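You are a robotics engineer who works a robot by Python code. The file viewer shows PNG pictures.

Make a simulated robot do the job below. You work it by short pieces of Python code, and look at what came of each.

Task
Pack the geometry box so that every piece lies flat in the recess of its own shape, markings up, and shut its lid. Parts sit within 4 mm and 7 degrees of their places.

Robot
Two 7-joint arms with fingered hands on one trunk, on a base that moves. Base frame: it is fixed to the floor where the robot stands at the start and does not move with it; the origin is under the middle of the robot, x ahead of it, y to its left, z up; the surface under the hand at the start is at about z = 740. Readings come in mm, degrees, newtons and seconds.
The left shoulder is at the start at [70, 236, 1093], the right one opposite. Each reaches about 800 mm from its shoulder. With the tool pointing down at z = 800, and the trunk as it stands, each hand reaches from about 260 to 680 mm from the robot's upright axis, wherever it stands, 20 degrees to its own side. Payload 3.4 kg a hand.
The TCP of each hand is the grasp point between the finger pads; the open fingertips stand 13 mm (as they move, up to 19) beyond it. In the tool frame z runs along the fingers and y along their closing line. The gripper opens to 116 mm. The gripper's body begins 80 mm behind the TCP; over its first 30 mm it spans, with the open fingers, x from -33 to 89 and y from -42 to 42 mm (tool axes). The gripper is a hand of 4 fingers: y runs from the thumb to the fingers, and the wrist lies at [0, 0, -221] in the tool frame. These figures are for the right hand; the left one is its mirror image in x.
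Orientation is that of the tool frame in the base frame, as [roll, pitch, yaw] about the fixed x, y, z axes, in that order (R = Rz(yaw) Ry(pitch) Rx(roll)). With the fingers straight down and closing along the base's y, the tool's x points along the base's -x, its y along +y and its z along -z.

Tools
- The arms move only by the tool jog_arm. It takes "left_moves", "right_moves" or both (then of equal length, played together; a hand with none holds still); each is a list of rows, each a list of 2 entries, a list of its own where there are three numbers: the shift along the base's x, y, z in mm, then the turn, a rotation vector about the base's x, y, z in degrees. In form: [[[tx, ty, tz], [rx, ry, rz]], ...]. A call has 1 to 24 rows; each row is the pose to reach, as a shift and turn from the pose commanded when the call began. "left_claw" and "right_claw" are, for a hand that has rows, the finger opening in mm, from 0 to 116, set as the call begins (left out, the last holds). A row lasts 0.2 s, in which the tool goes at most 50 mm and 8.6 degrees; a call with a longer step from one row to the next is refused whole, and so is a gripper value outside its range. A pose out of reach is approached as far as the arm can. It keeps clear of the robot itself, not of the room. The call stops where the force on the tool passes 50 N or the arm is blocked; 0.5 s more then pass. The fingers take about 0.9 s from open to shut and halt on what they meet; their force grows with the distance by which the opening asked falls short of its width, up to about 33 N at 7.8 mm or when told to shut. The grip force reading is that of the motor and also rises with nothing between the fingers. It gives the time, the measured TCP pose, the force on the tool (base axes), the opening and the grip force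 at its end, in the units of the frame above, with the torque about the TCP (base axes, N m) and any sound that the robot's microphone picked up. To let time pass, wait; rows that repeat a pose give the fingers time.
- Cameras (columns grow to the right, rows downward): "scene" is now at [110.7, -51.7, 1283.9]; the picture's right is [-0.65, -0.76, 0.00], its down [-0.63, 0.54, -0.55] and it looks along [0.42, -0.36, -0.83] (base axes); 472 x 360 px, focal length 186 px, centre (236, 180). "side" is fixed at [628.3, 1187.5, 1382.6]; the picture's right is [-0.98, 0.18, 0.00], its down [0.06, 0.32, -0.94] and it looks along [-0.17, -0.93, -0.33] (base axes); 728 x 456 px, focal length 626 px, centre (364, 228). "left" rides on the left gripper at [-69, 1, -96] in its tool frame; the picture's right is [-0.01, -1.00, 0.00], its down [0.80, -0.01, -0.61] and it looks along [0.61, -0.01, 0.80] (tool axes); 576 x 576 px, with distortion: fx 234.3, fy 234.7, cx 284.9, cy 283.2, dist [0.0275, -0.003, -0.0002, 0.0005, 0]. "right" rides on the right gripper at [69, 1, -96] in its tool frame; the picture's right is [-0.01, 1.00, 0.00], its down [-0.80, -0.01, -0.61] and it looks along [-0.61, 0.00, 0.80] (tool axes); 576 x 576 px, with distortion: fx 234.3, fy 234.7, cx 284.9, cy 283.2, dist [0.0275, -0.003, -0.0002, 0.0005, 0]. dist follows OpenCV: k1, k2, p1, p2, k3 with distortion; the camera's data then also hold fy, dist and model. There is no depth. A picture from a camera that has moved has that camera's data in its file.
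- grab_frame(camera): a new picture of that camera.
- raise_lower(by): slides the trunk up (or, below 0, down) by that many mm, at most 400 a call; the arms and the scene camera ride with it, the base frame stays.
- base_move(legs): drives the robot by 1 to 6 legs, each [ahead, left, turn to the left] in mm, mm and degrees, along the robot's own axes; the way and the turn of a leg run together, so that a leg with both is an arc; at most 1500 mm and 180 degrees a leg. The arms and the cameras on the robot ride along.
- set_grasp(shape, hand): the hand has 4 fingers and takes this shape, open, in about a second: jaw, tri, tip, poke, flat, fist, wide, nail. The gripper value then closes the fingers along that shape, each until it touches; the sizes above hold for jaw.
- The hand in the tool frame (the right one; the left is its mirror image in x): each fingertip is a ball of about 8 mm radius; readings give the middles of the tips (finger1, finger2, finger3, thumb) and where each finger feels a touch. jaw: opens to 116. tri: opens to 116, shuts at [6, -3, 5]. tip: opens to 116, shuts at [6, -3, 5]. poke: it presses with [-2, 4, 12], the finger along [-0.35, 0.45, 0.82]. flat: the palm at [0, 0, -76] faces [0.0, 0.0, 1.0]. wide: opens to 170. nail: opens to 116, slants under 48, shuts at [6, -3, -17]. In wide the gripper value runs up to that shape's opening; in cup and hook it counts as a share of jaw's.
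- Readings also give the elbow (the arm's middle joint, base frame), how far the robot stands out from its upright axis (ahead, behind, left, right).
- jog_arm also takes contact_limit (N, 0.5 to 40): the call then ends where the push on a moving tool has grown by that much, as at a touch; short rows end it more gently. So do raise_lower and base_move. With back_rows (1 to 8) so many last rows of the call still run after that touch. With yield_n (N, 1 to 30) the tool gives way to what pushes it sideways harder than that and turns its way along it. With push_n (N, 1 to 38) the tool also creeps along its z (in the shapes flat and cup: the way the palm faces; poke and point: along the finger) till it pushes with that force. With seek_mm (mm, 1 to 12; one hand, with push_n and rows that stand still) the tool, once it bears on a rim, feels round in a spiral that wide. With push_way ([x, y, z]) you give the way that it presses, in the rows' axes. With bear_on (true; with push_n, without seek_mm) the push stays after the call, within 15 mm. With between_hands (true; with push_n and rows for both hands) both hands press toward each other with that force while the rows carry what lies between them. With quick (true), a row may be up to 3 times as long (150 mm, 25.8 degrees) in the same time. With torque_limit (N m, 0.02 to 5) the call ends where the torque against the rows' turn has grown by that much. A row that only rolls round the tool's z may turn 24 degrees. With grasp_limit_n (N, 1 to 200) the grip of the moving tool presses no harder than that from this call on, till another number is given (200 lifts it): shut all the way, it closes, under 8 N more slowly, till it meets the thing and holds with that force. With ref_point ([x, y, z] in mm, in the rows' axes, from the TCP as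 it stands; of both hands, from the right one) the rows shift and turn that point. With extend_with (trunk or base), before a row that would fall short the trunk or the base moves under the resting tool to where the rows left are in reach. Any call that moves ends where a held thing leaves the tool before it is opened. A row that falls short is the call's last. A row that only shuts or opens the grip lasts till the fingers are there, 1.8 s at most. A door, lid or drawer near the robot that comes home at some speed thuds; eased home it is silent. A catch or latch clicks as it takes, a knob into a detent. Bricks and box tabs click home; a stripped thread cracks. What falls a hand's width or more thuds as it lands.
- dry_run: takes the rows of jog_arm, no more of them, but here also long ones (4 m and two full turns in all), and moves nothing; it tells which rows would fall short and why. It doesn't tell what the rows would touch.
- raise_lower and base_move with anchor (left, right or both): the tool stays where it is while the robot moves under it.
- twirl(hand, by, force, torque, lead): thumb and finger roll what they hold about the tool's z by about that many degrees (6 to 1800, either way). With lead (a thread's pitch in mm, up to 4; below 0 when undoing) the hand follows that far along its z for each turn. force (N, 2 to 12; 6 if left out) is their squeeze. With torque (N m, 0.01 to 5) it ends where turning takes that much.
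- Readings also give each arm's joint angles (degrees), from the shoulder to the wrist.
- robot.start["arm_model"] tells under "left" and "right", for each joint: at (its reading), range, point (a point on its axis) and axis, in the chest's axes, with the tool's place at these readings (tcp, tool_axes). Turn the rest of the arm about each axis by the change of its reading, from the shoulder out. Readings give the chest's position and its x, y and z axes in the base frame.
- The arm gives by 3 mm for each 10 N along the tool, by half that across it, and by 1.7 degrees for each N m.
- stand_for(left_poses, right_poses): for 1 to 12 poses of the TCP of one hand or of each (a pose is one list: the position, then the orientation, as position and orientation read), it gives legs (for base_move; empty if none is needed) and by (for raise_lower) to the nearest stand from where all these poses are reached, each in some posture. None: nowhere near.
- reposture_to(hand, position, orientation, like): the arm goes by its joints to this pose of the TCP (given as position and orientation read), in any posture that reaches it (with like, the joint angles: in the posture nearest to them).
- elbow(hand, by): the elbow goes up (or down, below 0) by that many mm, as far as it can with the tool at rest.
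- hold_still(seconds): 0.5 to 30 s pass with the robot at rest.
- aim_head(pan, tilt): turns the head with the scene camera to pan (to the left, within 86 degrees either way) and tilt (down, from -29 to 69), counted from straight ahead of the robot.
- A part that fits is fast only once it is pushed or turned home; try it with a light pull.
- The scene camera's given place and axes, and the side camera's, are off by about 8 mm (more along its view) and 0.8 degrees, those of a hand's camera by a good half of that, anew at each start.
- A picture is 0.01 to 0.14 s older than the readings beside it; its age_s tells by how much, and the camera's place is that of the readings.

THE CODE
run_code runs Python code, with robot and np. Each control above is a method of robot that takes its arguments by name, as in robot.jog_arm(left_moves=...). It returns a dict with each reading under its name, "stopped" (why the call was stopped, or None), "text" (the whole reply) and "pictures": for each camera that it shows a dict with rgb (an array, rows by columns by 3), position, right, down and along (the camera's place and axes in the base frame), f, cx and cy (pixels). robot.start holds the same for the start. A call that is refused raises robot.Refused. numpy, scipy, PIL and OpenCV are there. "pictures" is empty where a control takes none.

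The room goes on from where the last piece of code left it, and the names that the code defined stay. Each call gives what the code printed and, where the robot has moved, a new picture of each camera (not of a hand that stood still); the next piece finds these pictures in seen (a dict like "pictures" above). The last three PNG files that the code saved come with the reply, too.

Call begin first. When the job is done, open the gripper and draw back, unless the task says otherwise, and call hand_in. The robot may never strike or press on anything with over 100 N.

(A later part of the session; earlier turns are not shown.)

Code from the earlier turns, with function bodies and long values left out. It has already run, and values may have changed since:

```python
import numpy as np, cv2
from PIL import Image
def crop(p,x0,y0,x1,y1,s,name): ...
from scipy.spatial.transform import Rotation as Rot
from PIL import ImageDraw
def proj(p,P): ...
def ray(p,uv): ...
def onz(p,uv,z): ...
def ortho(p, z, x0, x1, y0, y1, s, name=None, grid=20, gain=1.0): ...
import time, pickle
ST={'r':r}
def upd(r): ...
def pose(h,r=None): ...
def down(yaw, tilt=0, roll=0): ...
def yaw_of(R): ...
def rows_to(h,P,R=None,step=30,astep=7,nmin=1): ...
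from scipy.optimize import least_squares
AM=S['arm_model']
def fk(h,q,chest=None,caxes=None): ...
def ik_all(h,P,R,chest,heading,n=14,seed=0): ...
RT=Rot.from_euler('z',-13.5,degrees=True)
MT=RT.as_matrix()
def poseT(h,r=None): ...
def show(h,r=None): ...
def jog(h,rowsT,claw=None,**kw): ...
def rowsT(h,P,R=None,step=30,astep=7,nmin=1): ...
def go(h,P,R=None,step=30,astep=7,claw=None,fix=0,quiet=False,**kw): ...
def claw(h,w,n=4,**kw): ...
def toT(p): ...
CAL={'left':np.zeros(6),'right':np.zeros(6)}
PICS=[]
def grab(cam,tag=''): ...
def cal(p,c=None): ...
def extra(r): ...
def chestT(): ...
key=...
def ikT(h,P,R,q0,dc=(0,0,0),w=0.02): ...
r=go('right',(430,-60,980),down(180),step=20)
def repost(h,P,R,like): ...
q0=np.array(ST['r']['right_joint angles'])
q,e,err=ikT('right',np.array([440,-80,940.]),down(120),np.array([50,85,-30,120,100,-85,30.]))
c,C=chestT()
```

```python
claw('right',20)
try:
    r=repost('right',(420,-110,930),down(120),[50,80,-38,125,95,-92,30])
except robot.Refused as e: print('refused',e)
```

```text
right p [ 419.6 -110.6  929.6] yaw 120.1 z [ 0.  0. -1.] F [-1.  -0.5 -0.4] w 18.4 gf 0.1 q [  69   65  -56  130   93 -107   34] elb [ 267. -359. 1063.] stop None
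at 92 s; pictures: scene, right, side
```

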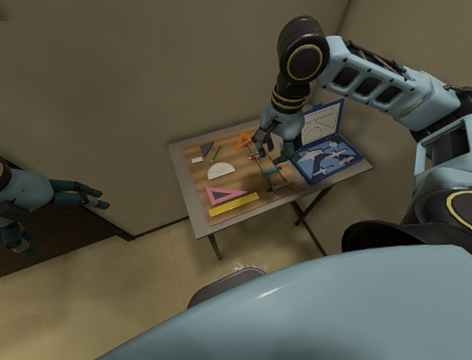

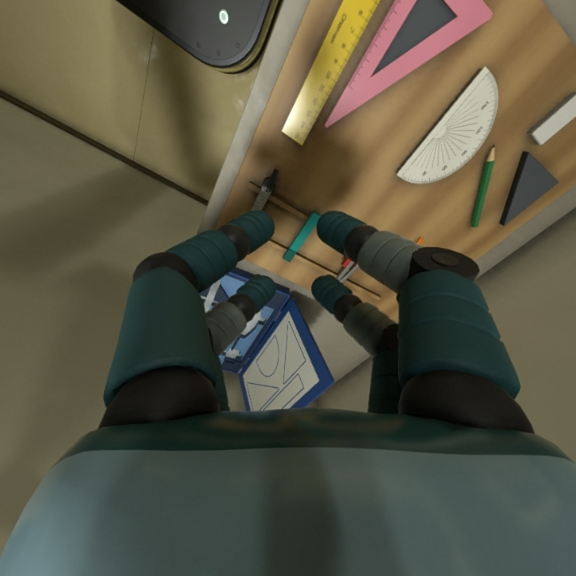

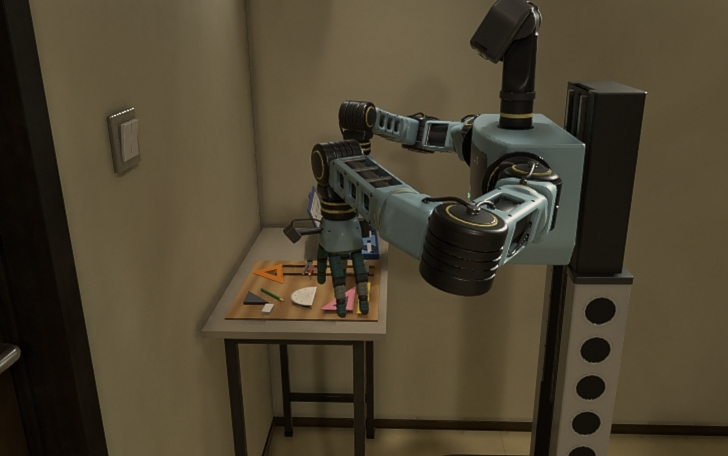

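```python
r=upd(robot.raise_lower(by=50)); extra(r); show('right')
claw('right',116)
ids=[]
for P,yw in [((410,-260,900),90),((410,-330,850),90),((410,-420,850),90),((420,-400,860),135),((440,-420,850),180),((440,-340,840),180),((410,-330,860),225),((400,-330,900),120),((385,-380,900),20)]:
    r=go('right',P,down(yw),step=20)
    if r['stopped']: break
    p=grab('right','box'); ids.append(p['id'])
print(ids)
ortho(cal(PICS[ids[5]]),762,355,515,-500,-240,5,'a.png',10,1.3)
ortho(cal(PICS[ids[2]]),762,355,515,-500,-240,5,'b.png',10,1.3)
```

```text
right p [ 420.3 -109.8  979.2] yaw 120.1 z [ 0.    -0.004 -1.   ] F [0.1 0.2 0.3] w 18.4 gf 0.1 q [  70   65  -57  130   94 -107   34] elb [ 268. -358. 1110.] stop None
right p [ 410.8 -260.5  901.4] yaw 89.6 z [-0.002  0.005 -1.   ] F [ 0.3 -1.5  0.2] w 115.2 gf 0.1 q [ 56  96 -61 126  90 -84  32] elb [ 136. -397. 1156.] stop None
right p [ 411.2 -327.4  848.1] yaw 90.3 z [ 0.  0. -1.] F [0.4 0.9 0.6] w 115.2 gf 0.1 q [ 50  99 -67 116  88 -73  19] elb [ 126. -396. 1161.] stop None
right p [ 410.6 -424.9  848.5] yaw 90.3 z [ 0.  0. -1.] F [ 0.   0.8 -0.5] w 115.2 gf 0.0 q [ 52 100 -70 100  94 -72   0] elb [ 118. -396. 1163.] stop None
right p [ 417.5 -396.5  862.3] yaw 134.5 z [-0.001  0.001 -1.   ] F [0.2 0.1 0.1] w 115.2 gf 0.1 q [ 52 100 -67 104  92 -74 -39] elb [ 124. -396. 1165.] stop None
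right p [ 440.2 -420.8  850.7] yaw -179.7 z [ 0.002  0.007 -1.   ] F [-0.5 -1.   0.4] w 115.2 gf 0.1 q [ 50  94 -65  94  92 -75 -90] elb [ 145. -397. 1148.] stop None
right p [ 441.2 -340.3  839. ] yaw 179.8 z [ 0.003 -0.007 -1.   ] F [-1.1  0.2  0.2] w 115.2 gf 0.2 q [ 49  92 -64 108  86 -75 -73] elb [ 150. -396. 1143.] stop None
right p [ 410.  -330.1  860.1] yaw -134.8 z [-0.005 -0.    -1.   ] F [ 0.2  0.3 -0.1] w 115.2 gf 0.0 q [  51  100  -65  117   89  -75 -116] elb [ 120. -396. 1162.] stop None
right p [ 399.5 -328.7  900.4] yaw 120.0 z [-0.002 -0.001 -1.   ] F [ 0.3 -0.9  0.3] w 115.2 gf 0.0 q [ 56 104 -64 120  93 -80 -12] elb [ 104. -393. 1174.] stop None
right p [ 383.3 -382.8  899.5] yaw 20.0 z [-0.  0. -1.] F [-1.1  0.6  1. ] w 115.2 gf 0.1 q [ 56 109 -67 114  96 -77  77] elb [  83. -389. 1190.] stop None
[27, 28, 29, 30, 31, 32, 33, 34, 35]
at 115 s; pictures: scene, right, left, side, a.png, b.png
```

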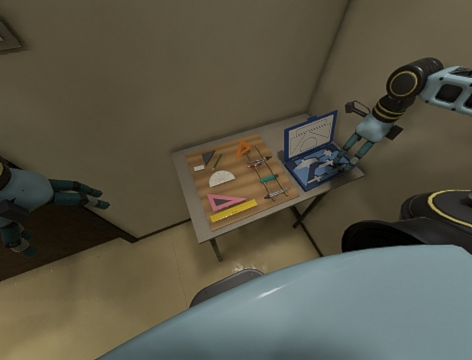

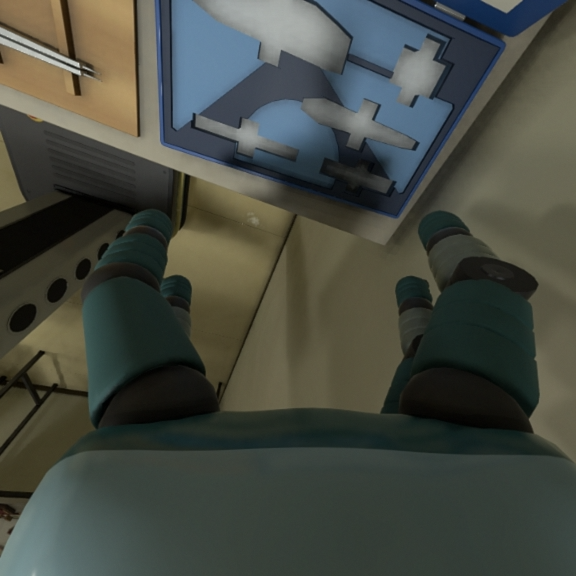

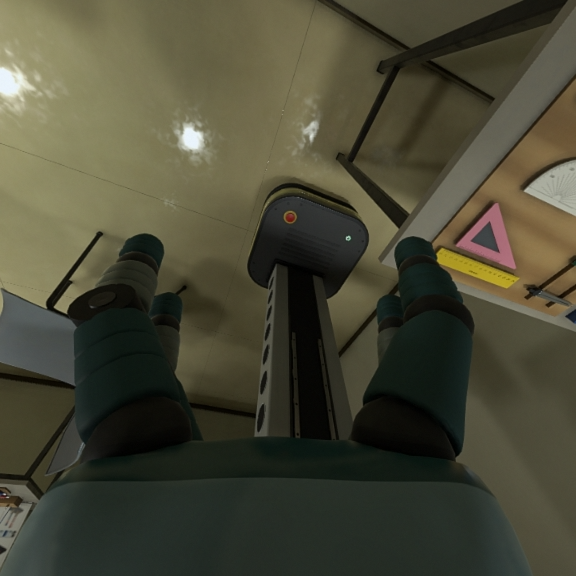

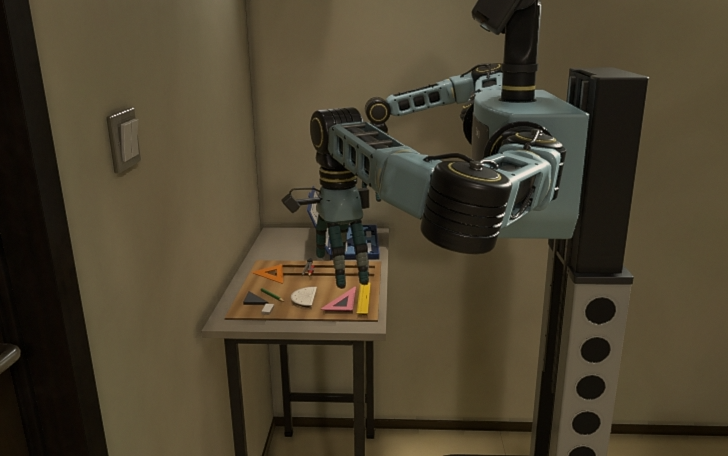

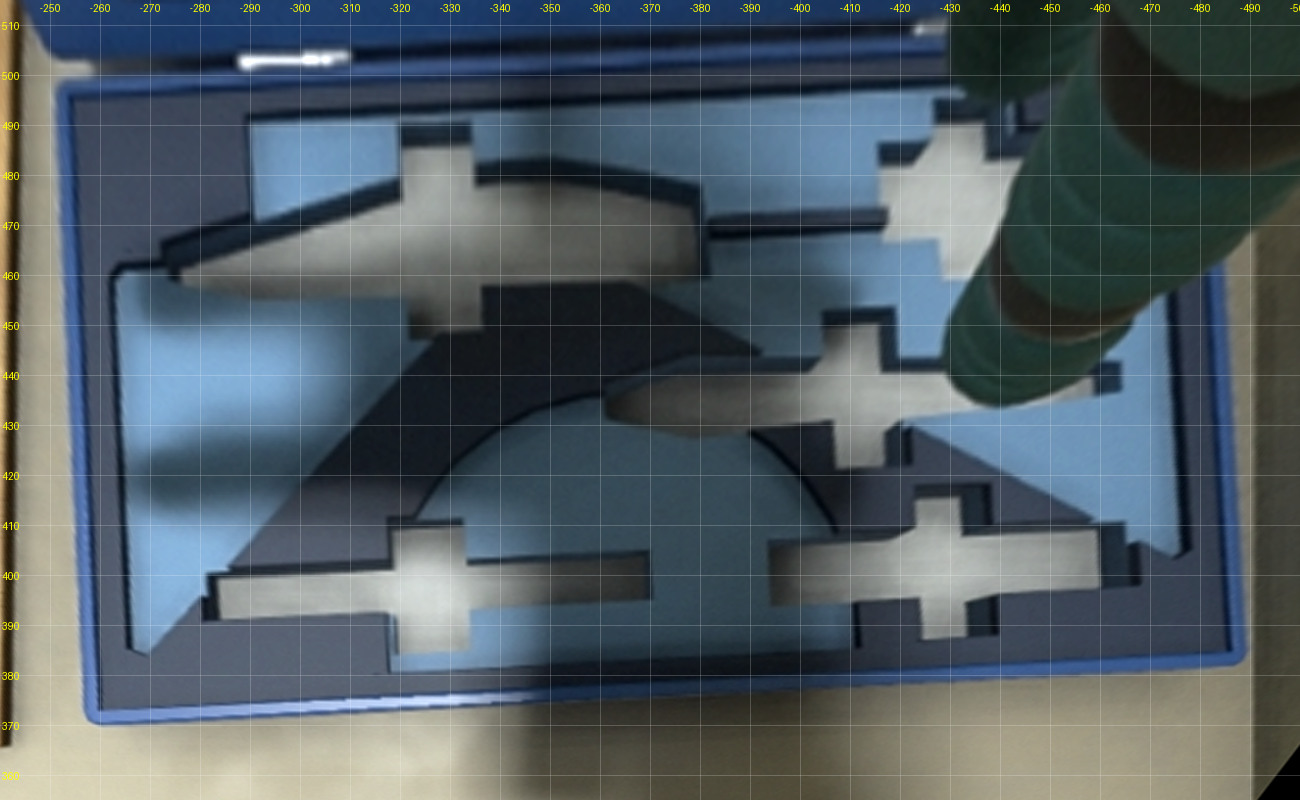

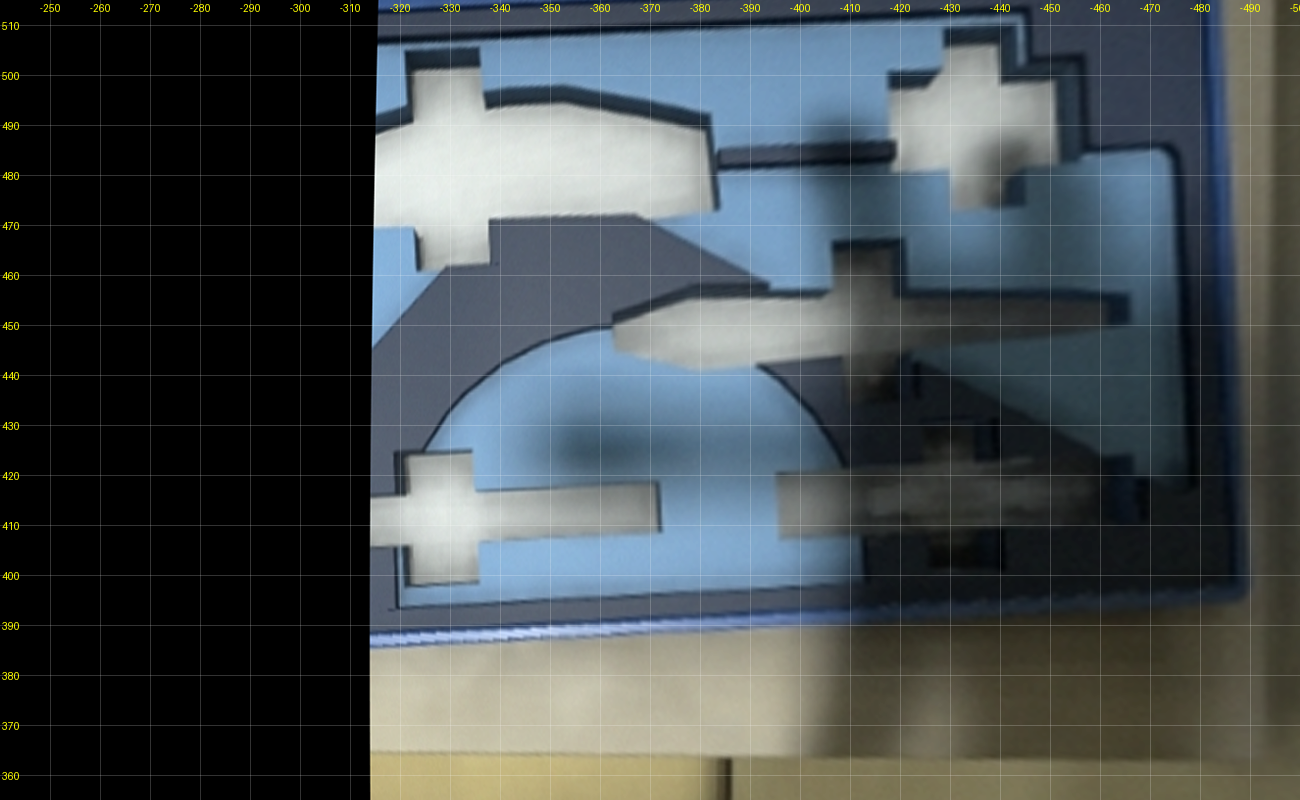

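```python
ids=[]
go('right',(390,-250,900),down(60),step=20)
for P,yw in [((420,-200,840),90),((530,-170,840),90),((570,-170,830),60),((590,-20,830),90),((480,-30,840),90),((430,-20,830),90),((460,20,840),180),((560,20,840),180),((560,-130,840),180),((450,-130,840),180),((500,-100,850),240),((480,-20,850),140),((480,-60,850),20),((540,-40,860),0)]:
    r=go('right',P,down(yw),step=20,quiet=True)
    if r['stopped']: print(r['stopped']); break
    p=grab('right','mat'); ids.append(p['id'])
show('right'); print(ids)
Image.fromarray(np.vstack([np.hstack([PICS[i]['rgb'][:330] for i in ids[k:k+2]]) for k in (0,2,4)])).save('a.png')
```

```text
right p [ 390.7 -248.   901.8] yaw 59.9 z [ 0.003 -0.006 -1.   ] F [ 0.4 -0.6  0.7] w 115.2 gf 0.1 q [ 54  98 -61 132  89 -82  65] elb [ 126. -397. 1163.] stop None
right p [538.1 -38.1 859.9] yaw -0.0 z [ 0.002 -0.003 -1.   ] F [-1.   0.6  0. ] w 115.2 gf 0.0 q [  60   37  -63   99   67 -101  144] elb [ 340. -264. 1036.] stop None
[36, 37, 38, 39, 40, 41, 42, 43, 44, 45, 46, 47, 48, 49]
at 148 s; pictures: scene, right, side, a.png
```

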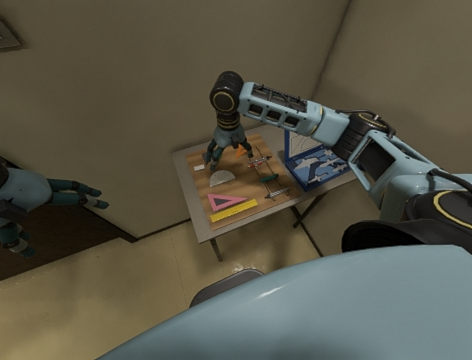

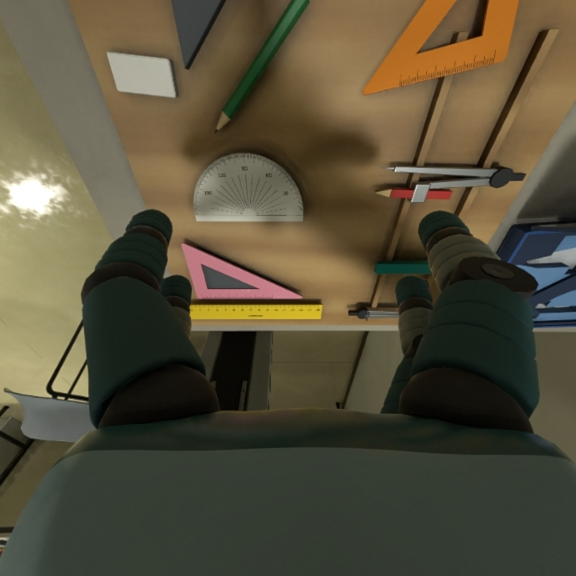

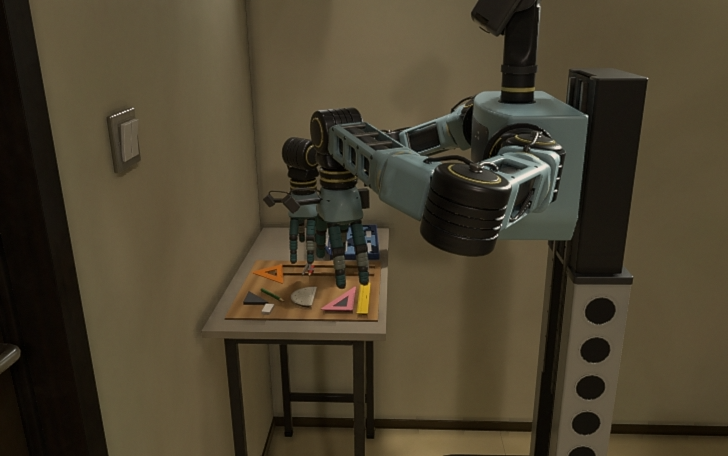

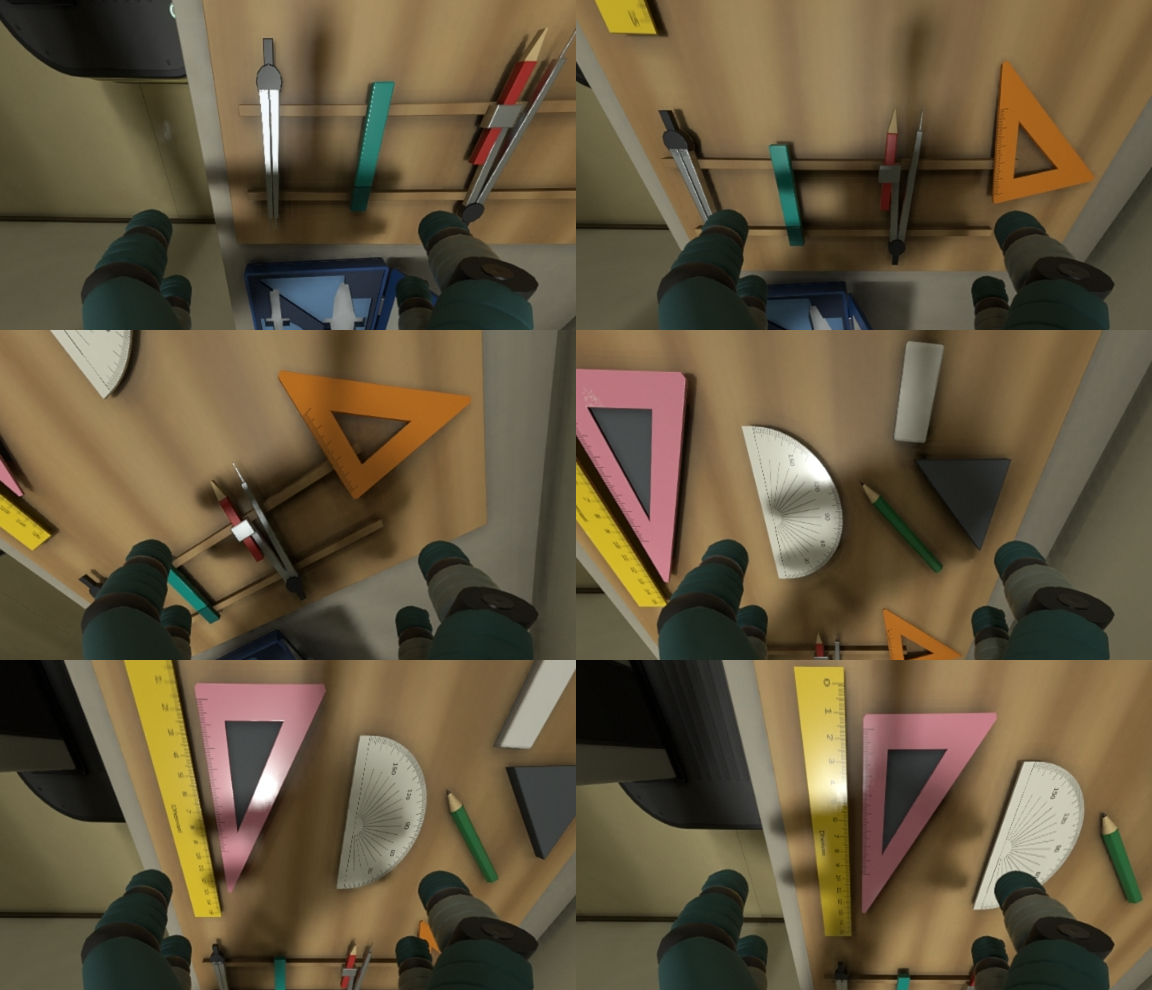

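```python
def handmask(cam):
    m=np.ones((576,576),np.uint8)
    m[395:]=0
    if cam=='right':
        cv2.fillPoly(m,[np.array([[125,205],[175,205],[198,280],[225,400],[70,400],[75,270]]),np.array([[412,205],[465,205],[545,265],[548,400],[375,400],[390,275]])],0)
    else:
        cv2.fillPoly(m,[np.array([[118,228],[170,228],[188,295],[205,400],[60,400],[60,295]]),np.array([[390,230],[440,230],[482,305],[480,400],[355,400],[370,295]])],0)
    return m
OX0,OX1,OY0,OY1,OS=340,720,-510,160,2.5
def orth_arr(p,z,x0=OX0,x1=OX1,y0=OY0,y1=OY1,s=OS,mask=None):
    W=int((y1-y0)*s); H=int((x1-x0)*s)
    Y,X=np.meshgrid(y1-(np.arange(W)+.5)/s, x1-(np.arange(H)+.5)/s)
    P=np.stack([X,Y,np.full_like(X,z)],-1)
    uv=proj(p,P).astype(np.float32)
    d=P-p['position']; ok=((d@p['along'])/np.linalg.norm(d,axis=-1)>0.5)&(np.linalg.norm(d[...,:2],axis=-1)<-d[...,2]*1.15)
    im=cv2.remap(p['rgb'],uv[...,0],uv[...,1],cv2.INTER_CUBIC)
    m=cv2.remap(handmask(p['cam']) if mask is None else mask,uv[...,0],uv[...,1],cv2.INTER_NEAREST)*ok
    return im,uv,m.astype(np.uint8)
def matches(ids,z=757,win=22,half=14,thr=.85):
    O={}
    for i in ids:
        im,uv,m=orth_arr(cal(PICS[i]),z)
        f=np.log(cv2.GaussianBlur(im.astype(np.float32),(0,0),1.2)+12)
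        f=f-cv2.GaussianBlur(f,(0,0),9)
        me=cv2.erode(m,np.ones((2*half+5,)*2,np.uint8))
        c=cv2.goodFeaturesToTrack(f.mean(2),120,0.03,14,mask=me,blockSize=9)
        O[i]=(f,uv,me,c.reshape(-1,2) if c is not None else [])
    M=[]; w=int(win*OS)
    for i in ids:
        for j in ids:
            if j==i: continue
            fi,uvi,mi,ci=O[i]; fj,uvj,mj,_=O[j]
            for x,y in np.array(ci).astype(int):
                if not mj[y,x] or min(x,y)<w+half+1 or x+w+half+2>fi.shape[1] or y+w+half+2>fi.shape[0]: continue
                T=fi[y-half:y+half+1,x-half:x+half+1]; Sx=fj[y-half-w:y+half+w+1,x-half-w:x+half+w+1]
                c=cv2.matchTemplate(Sx,T,cv2.TM_CCOEFF_NORMED); b=np.unravel_index(c.argmax(),c.shape)
                if c[b]<thr or min(b)<1 or max(b)>2*w-1: continue
                c2=c.copy(); c2[max(0,b[0]-6):b[0]+7,max(0,b[1]-6):b[1]+7]=0
                if c2.max()>c[b]-0.1: continue
                dy=.5*(c[b[0]-1,b[1]]-c[b[0]+1,b[1]])/(c[b[0]-1,b[1]]-2*c[b]+c[b[0]+1,b[1]])
                dx=.5*(c[b[0],b[1]-1]-c[b[0],b[1]+1])/(c[b[0],b[1]-1]-2*c[b]+c[b[0],b[1]+1])
                xj,yj=x-w+b[1]+dx,y-w+b[0]+dy
                if not mj[int(yj),int(xj)]: continue
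                M.append((i,j,uvi[y,x].copy(),cv2.getRectSubPix(uvj[...,0].copy(),(1,1),(xj,yj))[0,0],cv2.getRectSubPix(uvj[...,1].copy(),(1,1),(xj,yj))[0,0]))
    return [(i,j,a,np.array([b,c])) for i,j,a,b,c in M]
def normpt(p,uv):
    K=np.array([[p['f'],0,p['cx']],[0,p['fy'],p['cy']],[0,0,1]])
    n=cv2.undistortPoints(np.asarray(uv,float).reshape(-1,1,2),K,p['dist']).reshape(-1,2); return np.c_[n,np.ones(len(n))]
def bundle(M,cam,perview=True,sp=0.7,sr=0.25):
    ids=sorted({m[0] for m in M}|{m[1] for m in M}); ix={k:n for n,k in enumerate(ids)}
    I=np.array([ix[m[0]] for m in M]); J=np.array([ix[m[1]] for m in M])
    p0=PICS[ids[0]]; A=normpt(p0,[m[2] for m in M]); B=normpt(p0,[m[3] for m in M])
    def geo(x):
        pv=x[6:].reshape(-1,6) if perview else np.zeros((len(ids),6))
        cs=[cal(PICS[k],x[:6]+pv[n]) for n,k in enumerate(ids)]
        C=np.array([c['position'] for c in cs]); Rm=np.array([np.stack([c['right'],c['down'],c['along']],1) for c in cs])
        a=np.einsum('nij,nj->ni',Rm[I],A); b=np.einsum('nij,nj->ni',Rm[J],B)
        n=np.cross(a,b); nn=np.linalg.norm(n,axis=1); d=C[J]-C[I]
        t=np.einsum('ni,ni->n',np.cross(d,b),n)/nn**2
        return np.einsum('ni,ni->n',d,n)/nn, C[I]+a*t[:,None], pv
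    def f(x):
        e,X,pv=geo(x); e=e/0.3; e=np.sign(e)*np.sqrt(np.log1p(e*e))
        return np.r_[e*.5,x[:3]/5,x[3:6]/np.radians(1),(pv[:,:3]/sp).ravel(),(pv[:,3:]/np.radians(sr)).ravel()]
    x0=np.r_[CAL[cam],np.zeros(6*len(ids) if perview else 0)]
    s=least_squares(f,x0,x_scale=np.tile([1,1,1,.005,.005,.005],len(x0)//6),max_nfev=60)
    e,X,pv=geo(s.x); print('n',len(M),'med err',np.median(abs(e)).round(2),'cal',s.x[:3].round(2),np.degrees(s.x[3:6]).round(2))
    return s.x,e,X,ids
t=time.time()
MR=matches(list(range(27,50))); print(len(MR),time.time()-t)
x,e,X,ids=bundle(MR,'right',False)
CAL['right']=x[:6]
```

```text
2633 113.9697904586792
n 2633 med err 0.5 cal [-4.69  0.53  6.04] [-0.49  0.23 -0.84]
at 148 s; pictures: none, as the robot has not moved
```

```python
t=time.time()
x,e,X,ids=bundle(MR,'right',True); print(time.time()-t)
CAL['right']=x[:6]; PV={k:x[6:].reshape(-1,6)[n] for n,k in enumerate(ids)}
for k in ids: print(k,PV[k][:3].round(1),np.degrees(PV[k][3:]).round(2))
def calv(i): return cal(PICS[i],CAL[PICS[i]['cam']]+PV.get(i,np.zeros(6)))
def tooldraw(p,pts,rad=8,s=3,box=(60,180,560,400),gain=2.0):
    I=Image.fromarray(np.clip(p['rgb']*gain,0,255).astype(np.uint8)).crop(box).resize(((box[2]-box[0])*s,(box[3]-box[1])*s),Image.BICUBIC); D=ImageDraw.Draw(I)
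    for t in pts:
        c=p['tcp']+p['R'].apply(t); d=c-p['position']; L=np.linalg.norm(d); d/=L
        a=np.cross(d,[0.3,.5,.1]); a/=np.linalg.norm(a); b=np.cross(d,a); th=np.linspace(0,2*np.pi,40)
        uv=proj(p,c+rad*(np.outer(np.cos(th),a)+np.outer(np.sin(th),b)))
        for u,v in uv: D.point(((u+.5-box[0])*s,(v+.5-box[1])*s),fill=(255,0,0)); D.point(((u+.5-box[0])*s+1,(v+.5-box[1])*s),fill=(255,0,0))
    return I
p=cal(PICS[41]); print(p['R'].inv().apply(p['position']-p['tcp']))
tooldraw(p,[[19,66,5],[-19,66,5],[19,-66,5],[-19,-66,5]]).save('a.png')
p=cal(PICS[8]); tooldraw(p,[[19,12,5],[-19,12,5],[19,-12,5],[-19,-12,5]],s=5,box=(200,180,400,340)).save('b.png')
```

```text
n 2633 med err 0.16 cal [-5.42  3.09  2.62] [-0.55  0.38 -0.66]
15.923270225524902
27 [0.1 0.  0.3] [-0.09  0.08 -0.03]
28 [ 0.4 -0.1  0.2] [-0.04  0.1  -0.11]
29 [-0.1 -0.3 -0.2] [ 0.05 -0.02  0.02]
30 [-0.   0.2 -0.2] [-0.01  0.08  0.03]
31 [ 0.2  0.1 -0.3] [-0.07 -0.03  0.01]
32 [-0.5 -0.2  0.6] [-0.02 -0.09 -0.03]
33 [ 0.2  0.3 -0.6] [-0.09 -0.04  0.01]
34 [0.1 0.  0.2] [ 0.12 -0.04 -0.01]
35 [-0.2 -0.3 -0. ] [ 0.11 -0.11 -0.07]
36 [ 0.1 -0.1  0.1] [-0.09  0.09 -0.06]
37 [0.1 0.1 0.5] [0.1  0.06 0.14]
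38 [-0.1  0.1  0.8] [-0.04  0.    0.05]
39 [-0.4 -0.2  0.3] [-0.05  0.07  0.03]
40 [-0.3 -0.3  0.5] [-0.05 -0.07 -0.01]
41 [-0.1 -0.1 -1.1] [0.1  0.01 0.02]
42 [-0.   0.4  0.1] [0.01 0.02 0.02]
43 [0.  0.1 0.4] [-0.05  0.08 -0.09]
44 [ 0.3 -0.1 -0.1] [ 0.01 -0.01  0.  ]
45 [ 0.1  0.2 -0.6] [ 0.05  0.07 -0.01]
46 [-0.3 -0.2 -0.4] [ 0.08 -0.12 -0.07]
47 [ 0.2  0.  -0. ] [-0.03  0.01  0.06]
48 [-0.   0.1 -0.7] [ 0.01 -0.06 -0.06]
49 [0.2 0.5 0.2] [-0.05 -0.06  0.14]
[ 64.59119128  -4.72198136 -95.17815041]
at 148 s; pictures: a.png, b.png
```

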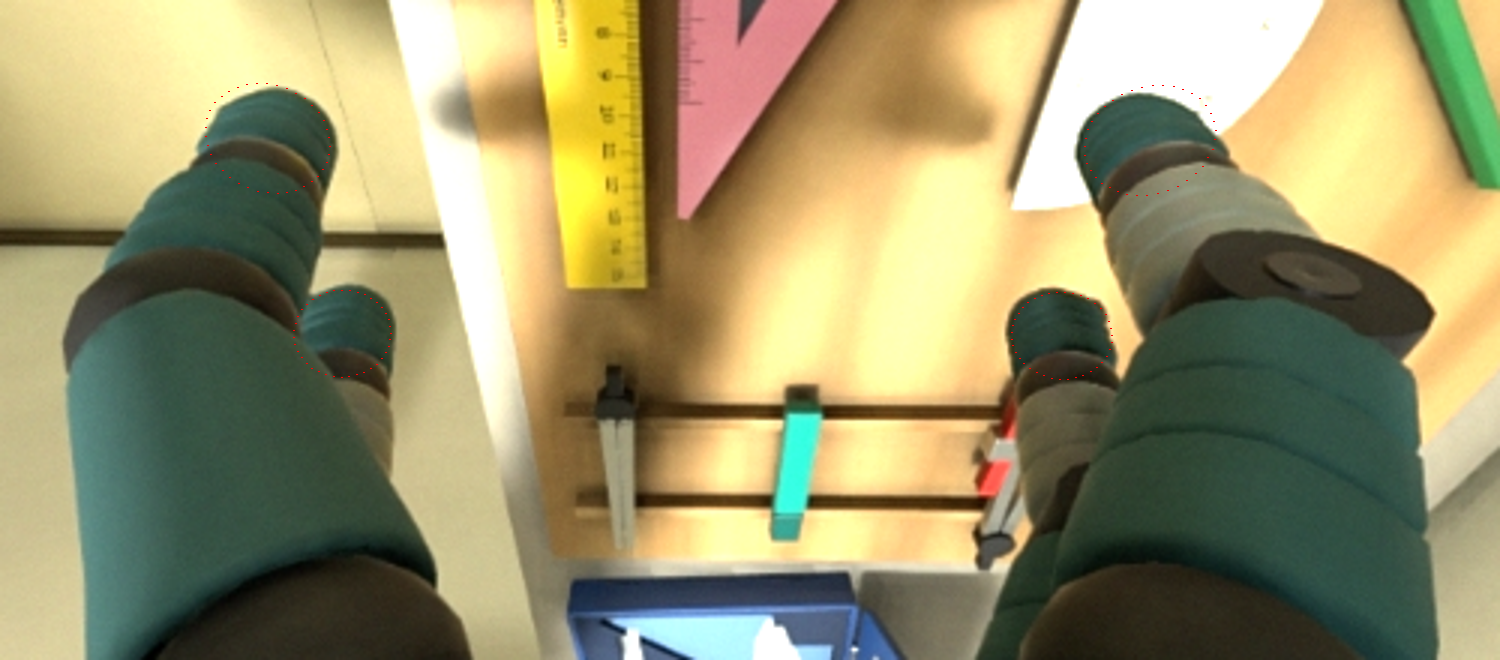

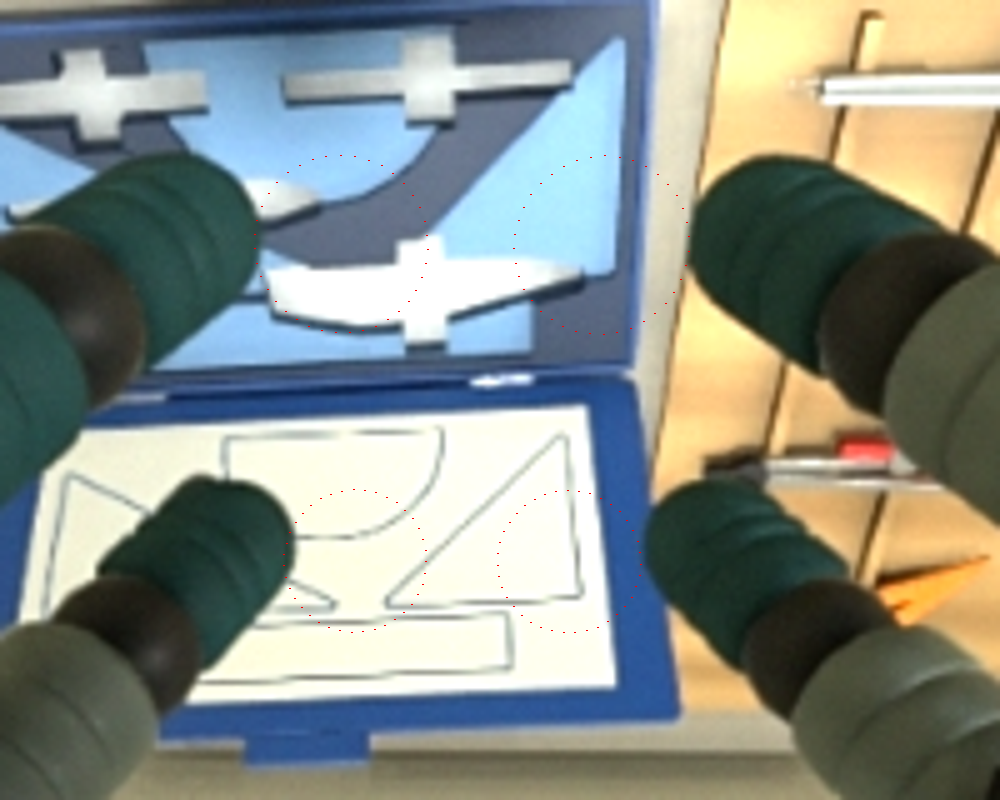

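```python
def baseline(m):
    return np.linalg.norm(PICS[m[0]]['position']-PICS[m[1]]['position'])
good=np.array([abs(e[k])<0.3 and baseline(m)>60 for k,m in enumerate(MR)])
XG=X[good]
from scipy.cluster.hierarchy import fclusterdata
lab=fclusterdata(XG[:,:2],3.5,'distance',method='average')
CL=np.array([np.r_[np.median(XG[lab==l],0),(lab==l).sum()] for l in set(lab) if (lab==l).sum()>=3])
def fused(ids,z,x0,x1,y0,y1,s,grid=10,gain=1.3,name=None):
    A=[];Ms=[]
    for i in ids:
        im,uv,m=orth_arr(calv(i),z,x0,x1,y0,y1,s); a=im.astype(float); a[m==0]=np.nan; A.append(a)
    import warnings
    with warnings.catch_warnings():
        warnings.simplefilter('ignore'); im=np.nan_to_num(np.nanmedian(A,0))
    I=Image.fromarray(np.clip(im*gain,0,255).astype(np.uint8))
    addgrid(I,x0,x1,y0,y1,s,grid)
    if name: I.save(name)
    return I
def addgrid(I,x0,x1,y0,y1,s,grid):
    if not grid: return
    D=ImageDraw.Draw(I,'RGBA'); W,H=I.size
    for x in np.arange(np.ceil(x0/grid)*grid,x1,grid):
        D.line([(0,(x1-x)*s),(W,(x1-x)*s)],fill=(255,255,255,40)); D.text((2,(x1-x)*s-5),str(int(x)),fill=(255,255,0,255))
    for y in np.arange(np.ceil(y0/grid)*grid,y1,grid):
        D.line([((y1-y)*s,0),((y1-y)*s,H)],fill=(255,255,255,40)); D.text(((y1-y)*s-10,2),str(int(y)),fill=(255,255,0,255))
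def annot(I,x1,y1,s):
    D=ImageDraw.Draw(I)
    for u,v,z,n in CL:
        a,b=(y1-v)*s,(x1-u)*s; D.ellipse([a-2,b-2,a+2,b+2],fill=(255,0,0)); D.text((a+3,b-5),'%.1f'%(z-700),fill=(255,0,0) )
I=fused(range(27,36),760,360,520,-500,-240,5); annot(I,520,-240,5); I.save('a.png')
I=fused(range(36,50),755,360,690,-240,110,3.6,20); annot(I,690,110,3.6); I.save('b.png')
```

```text
at 148 s; pictures: a.png, b.png
```

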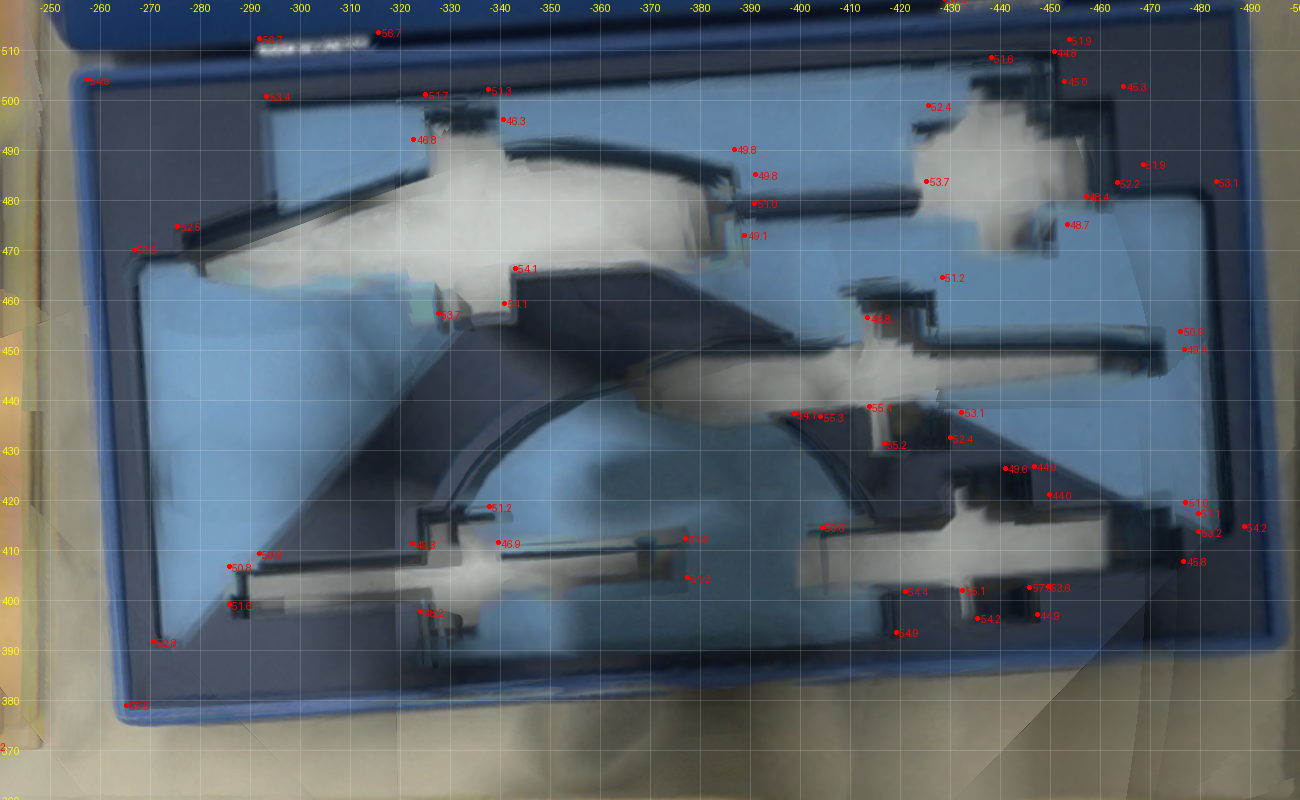

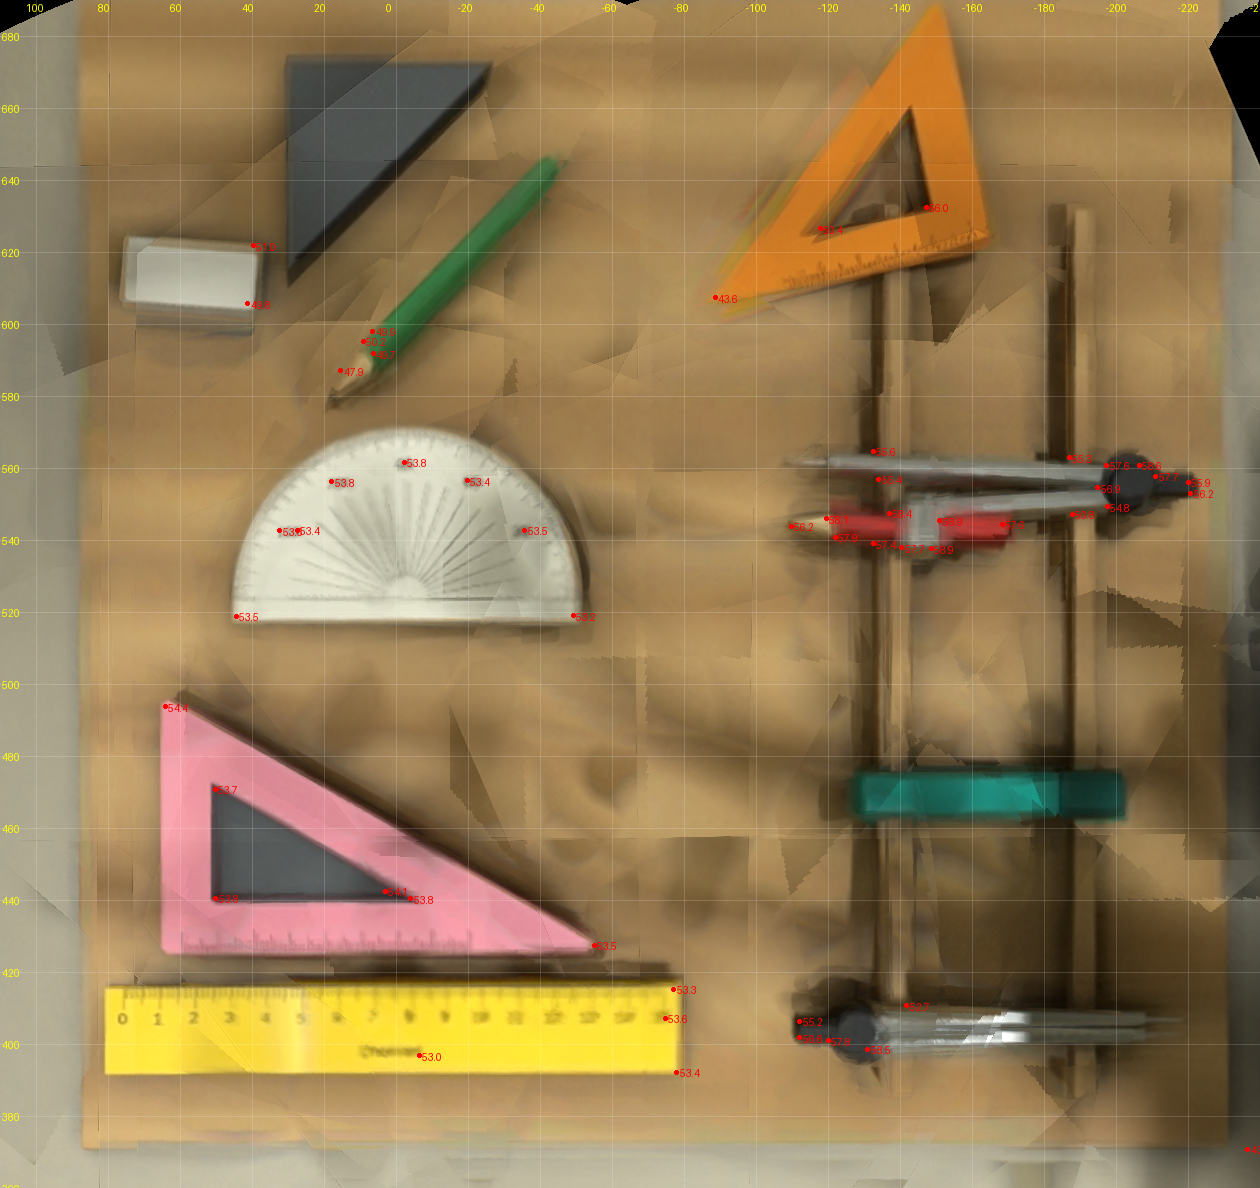

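```python
# box frame
BA=3.3; BO=np.array([446.,-381.,0])
def Bm(): return Rot.from_euler('z',BA,degrees=True).as_matrix()
def b2t(P): return np.asarray(P,float)@Bm().T+BO
def t2b(P): return (np.asarray(P,float)-BO)@Bm()
def toB(p):
    q=dict(p); q['position']=t2b(p['position'])
    for k in ['right','down','along']: q[k]=p[k]@Bm()
    return q
def fusedB(ids,z,x0,x1,y0,y1,s,grid=10,gain=1.3,name=None):
    A=[]
    for i in ids:
        im,uv,m=orth_arr(toB(calv(i)),z,x0,x1,y0,y1,s); a=im.astype(float); a[m==0]=np.nan; A.append(a)
    import warnings
    with warnings.catch_warnings():
        warnings.simplefilter('ignore'); im=np.nan_to_num(np.nanmedian(A,0))
    I=Image.fromarray(np.clip(im*gain,0,255).astype(np.uint8)); addgrid(I,x0,x1,y0,y1,s,grid)
    if name: I.save(name)
    return I
fusedB(range(27,36),751,-75,75,-130,130,6,name='a.png',gain=1.5)
fusedB(range(27,36),754,-75,75,-130,130,6,name='b.png',gain=1.8)
```

```text
at 148 s; pictures: a.png, b.png
```

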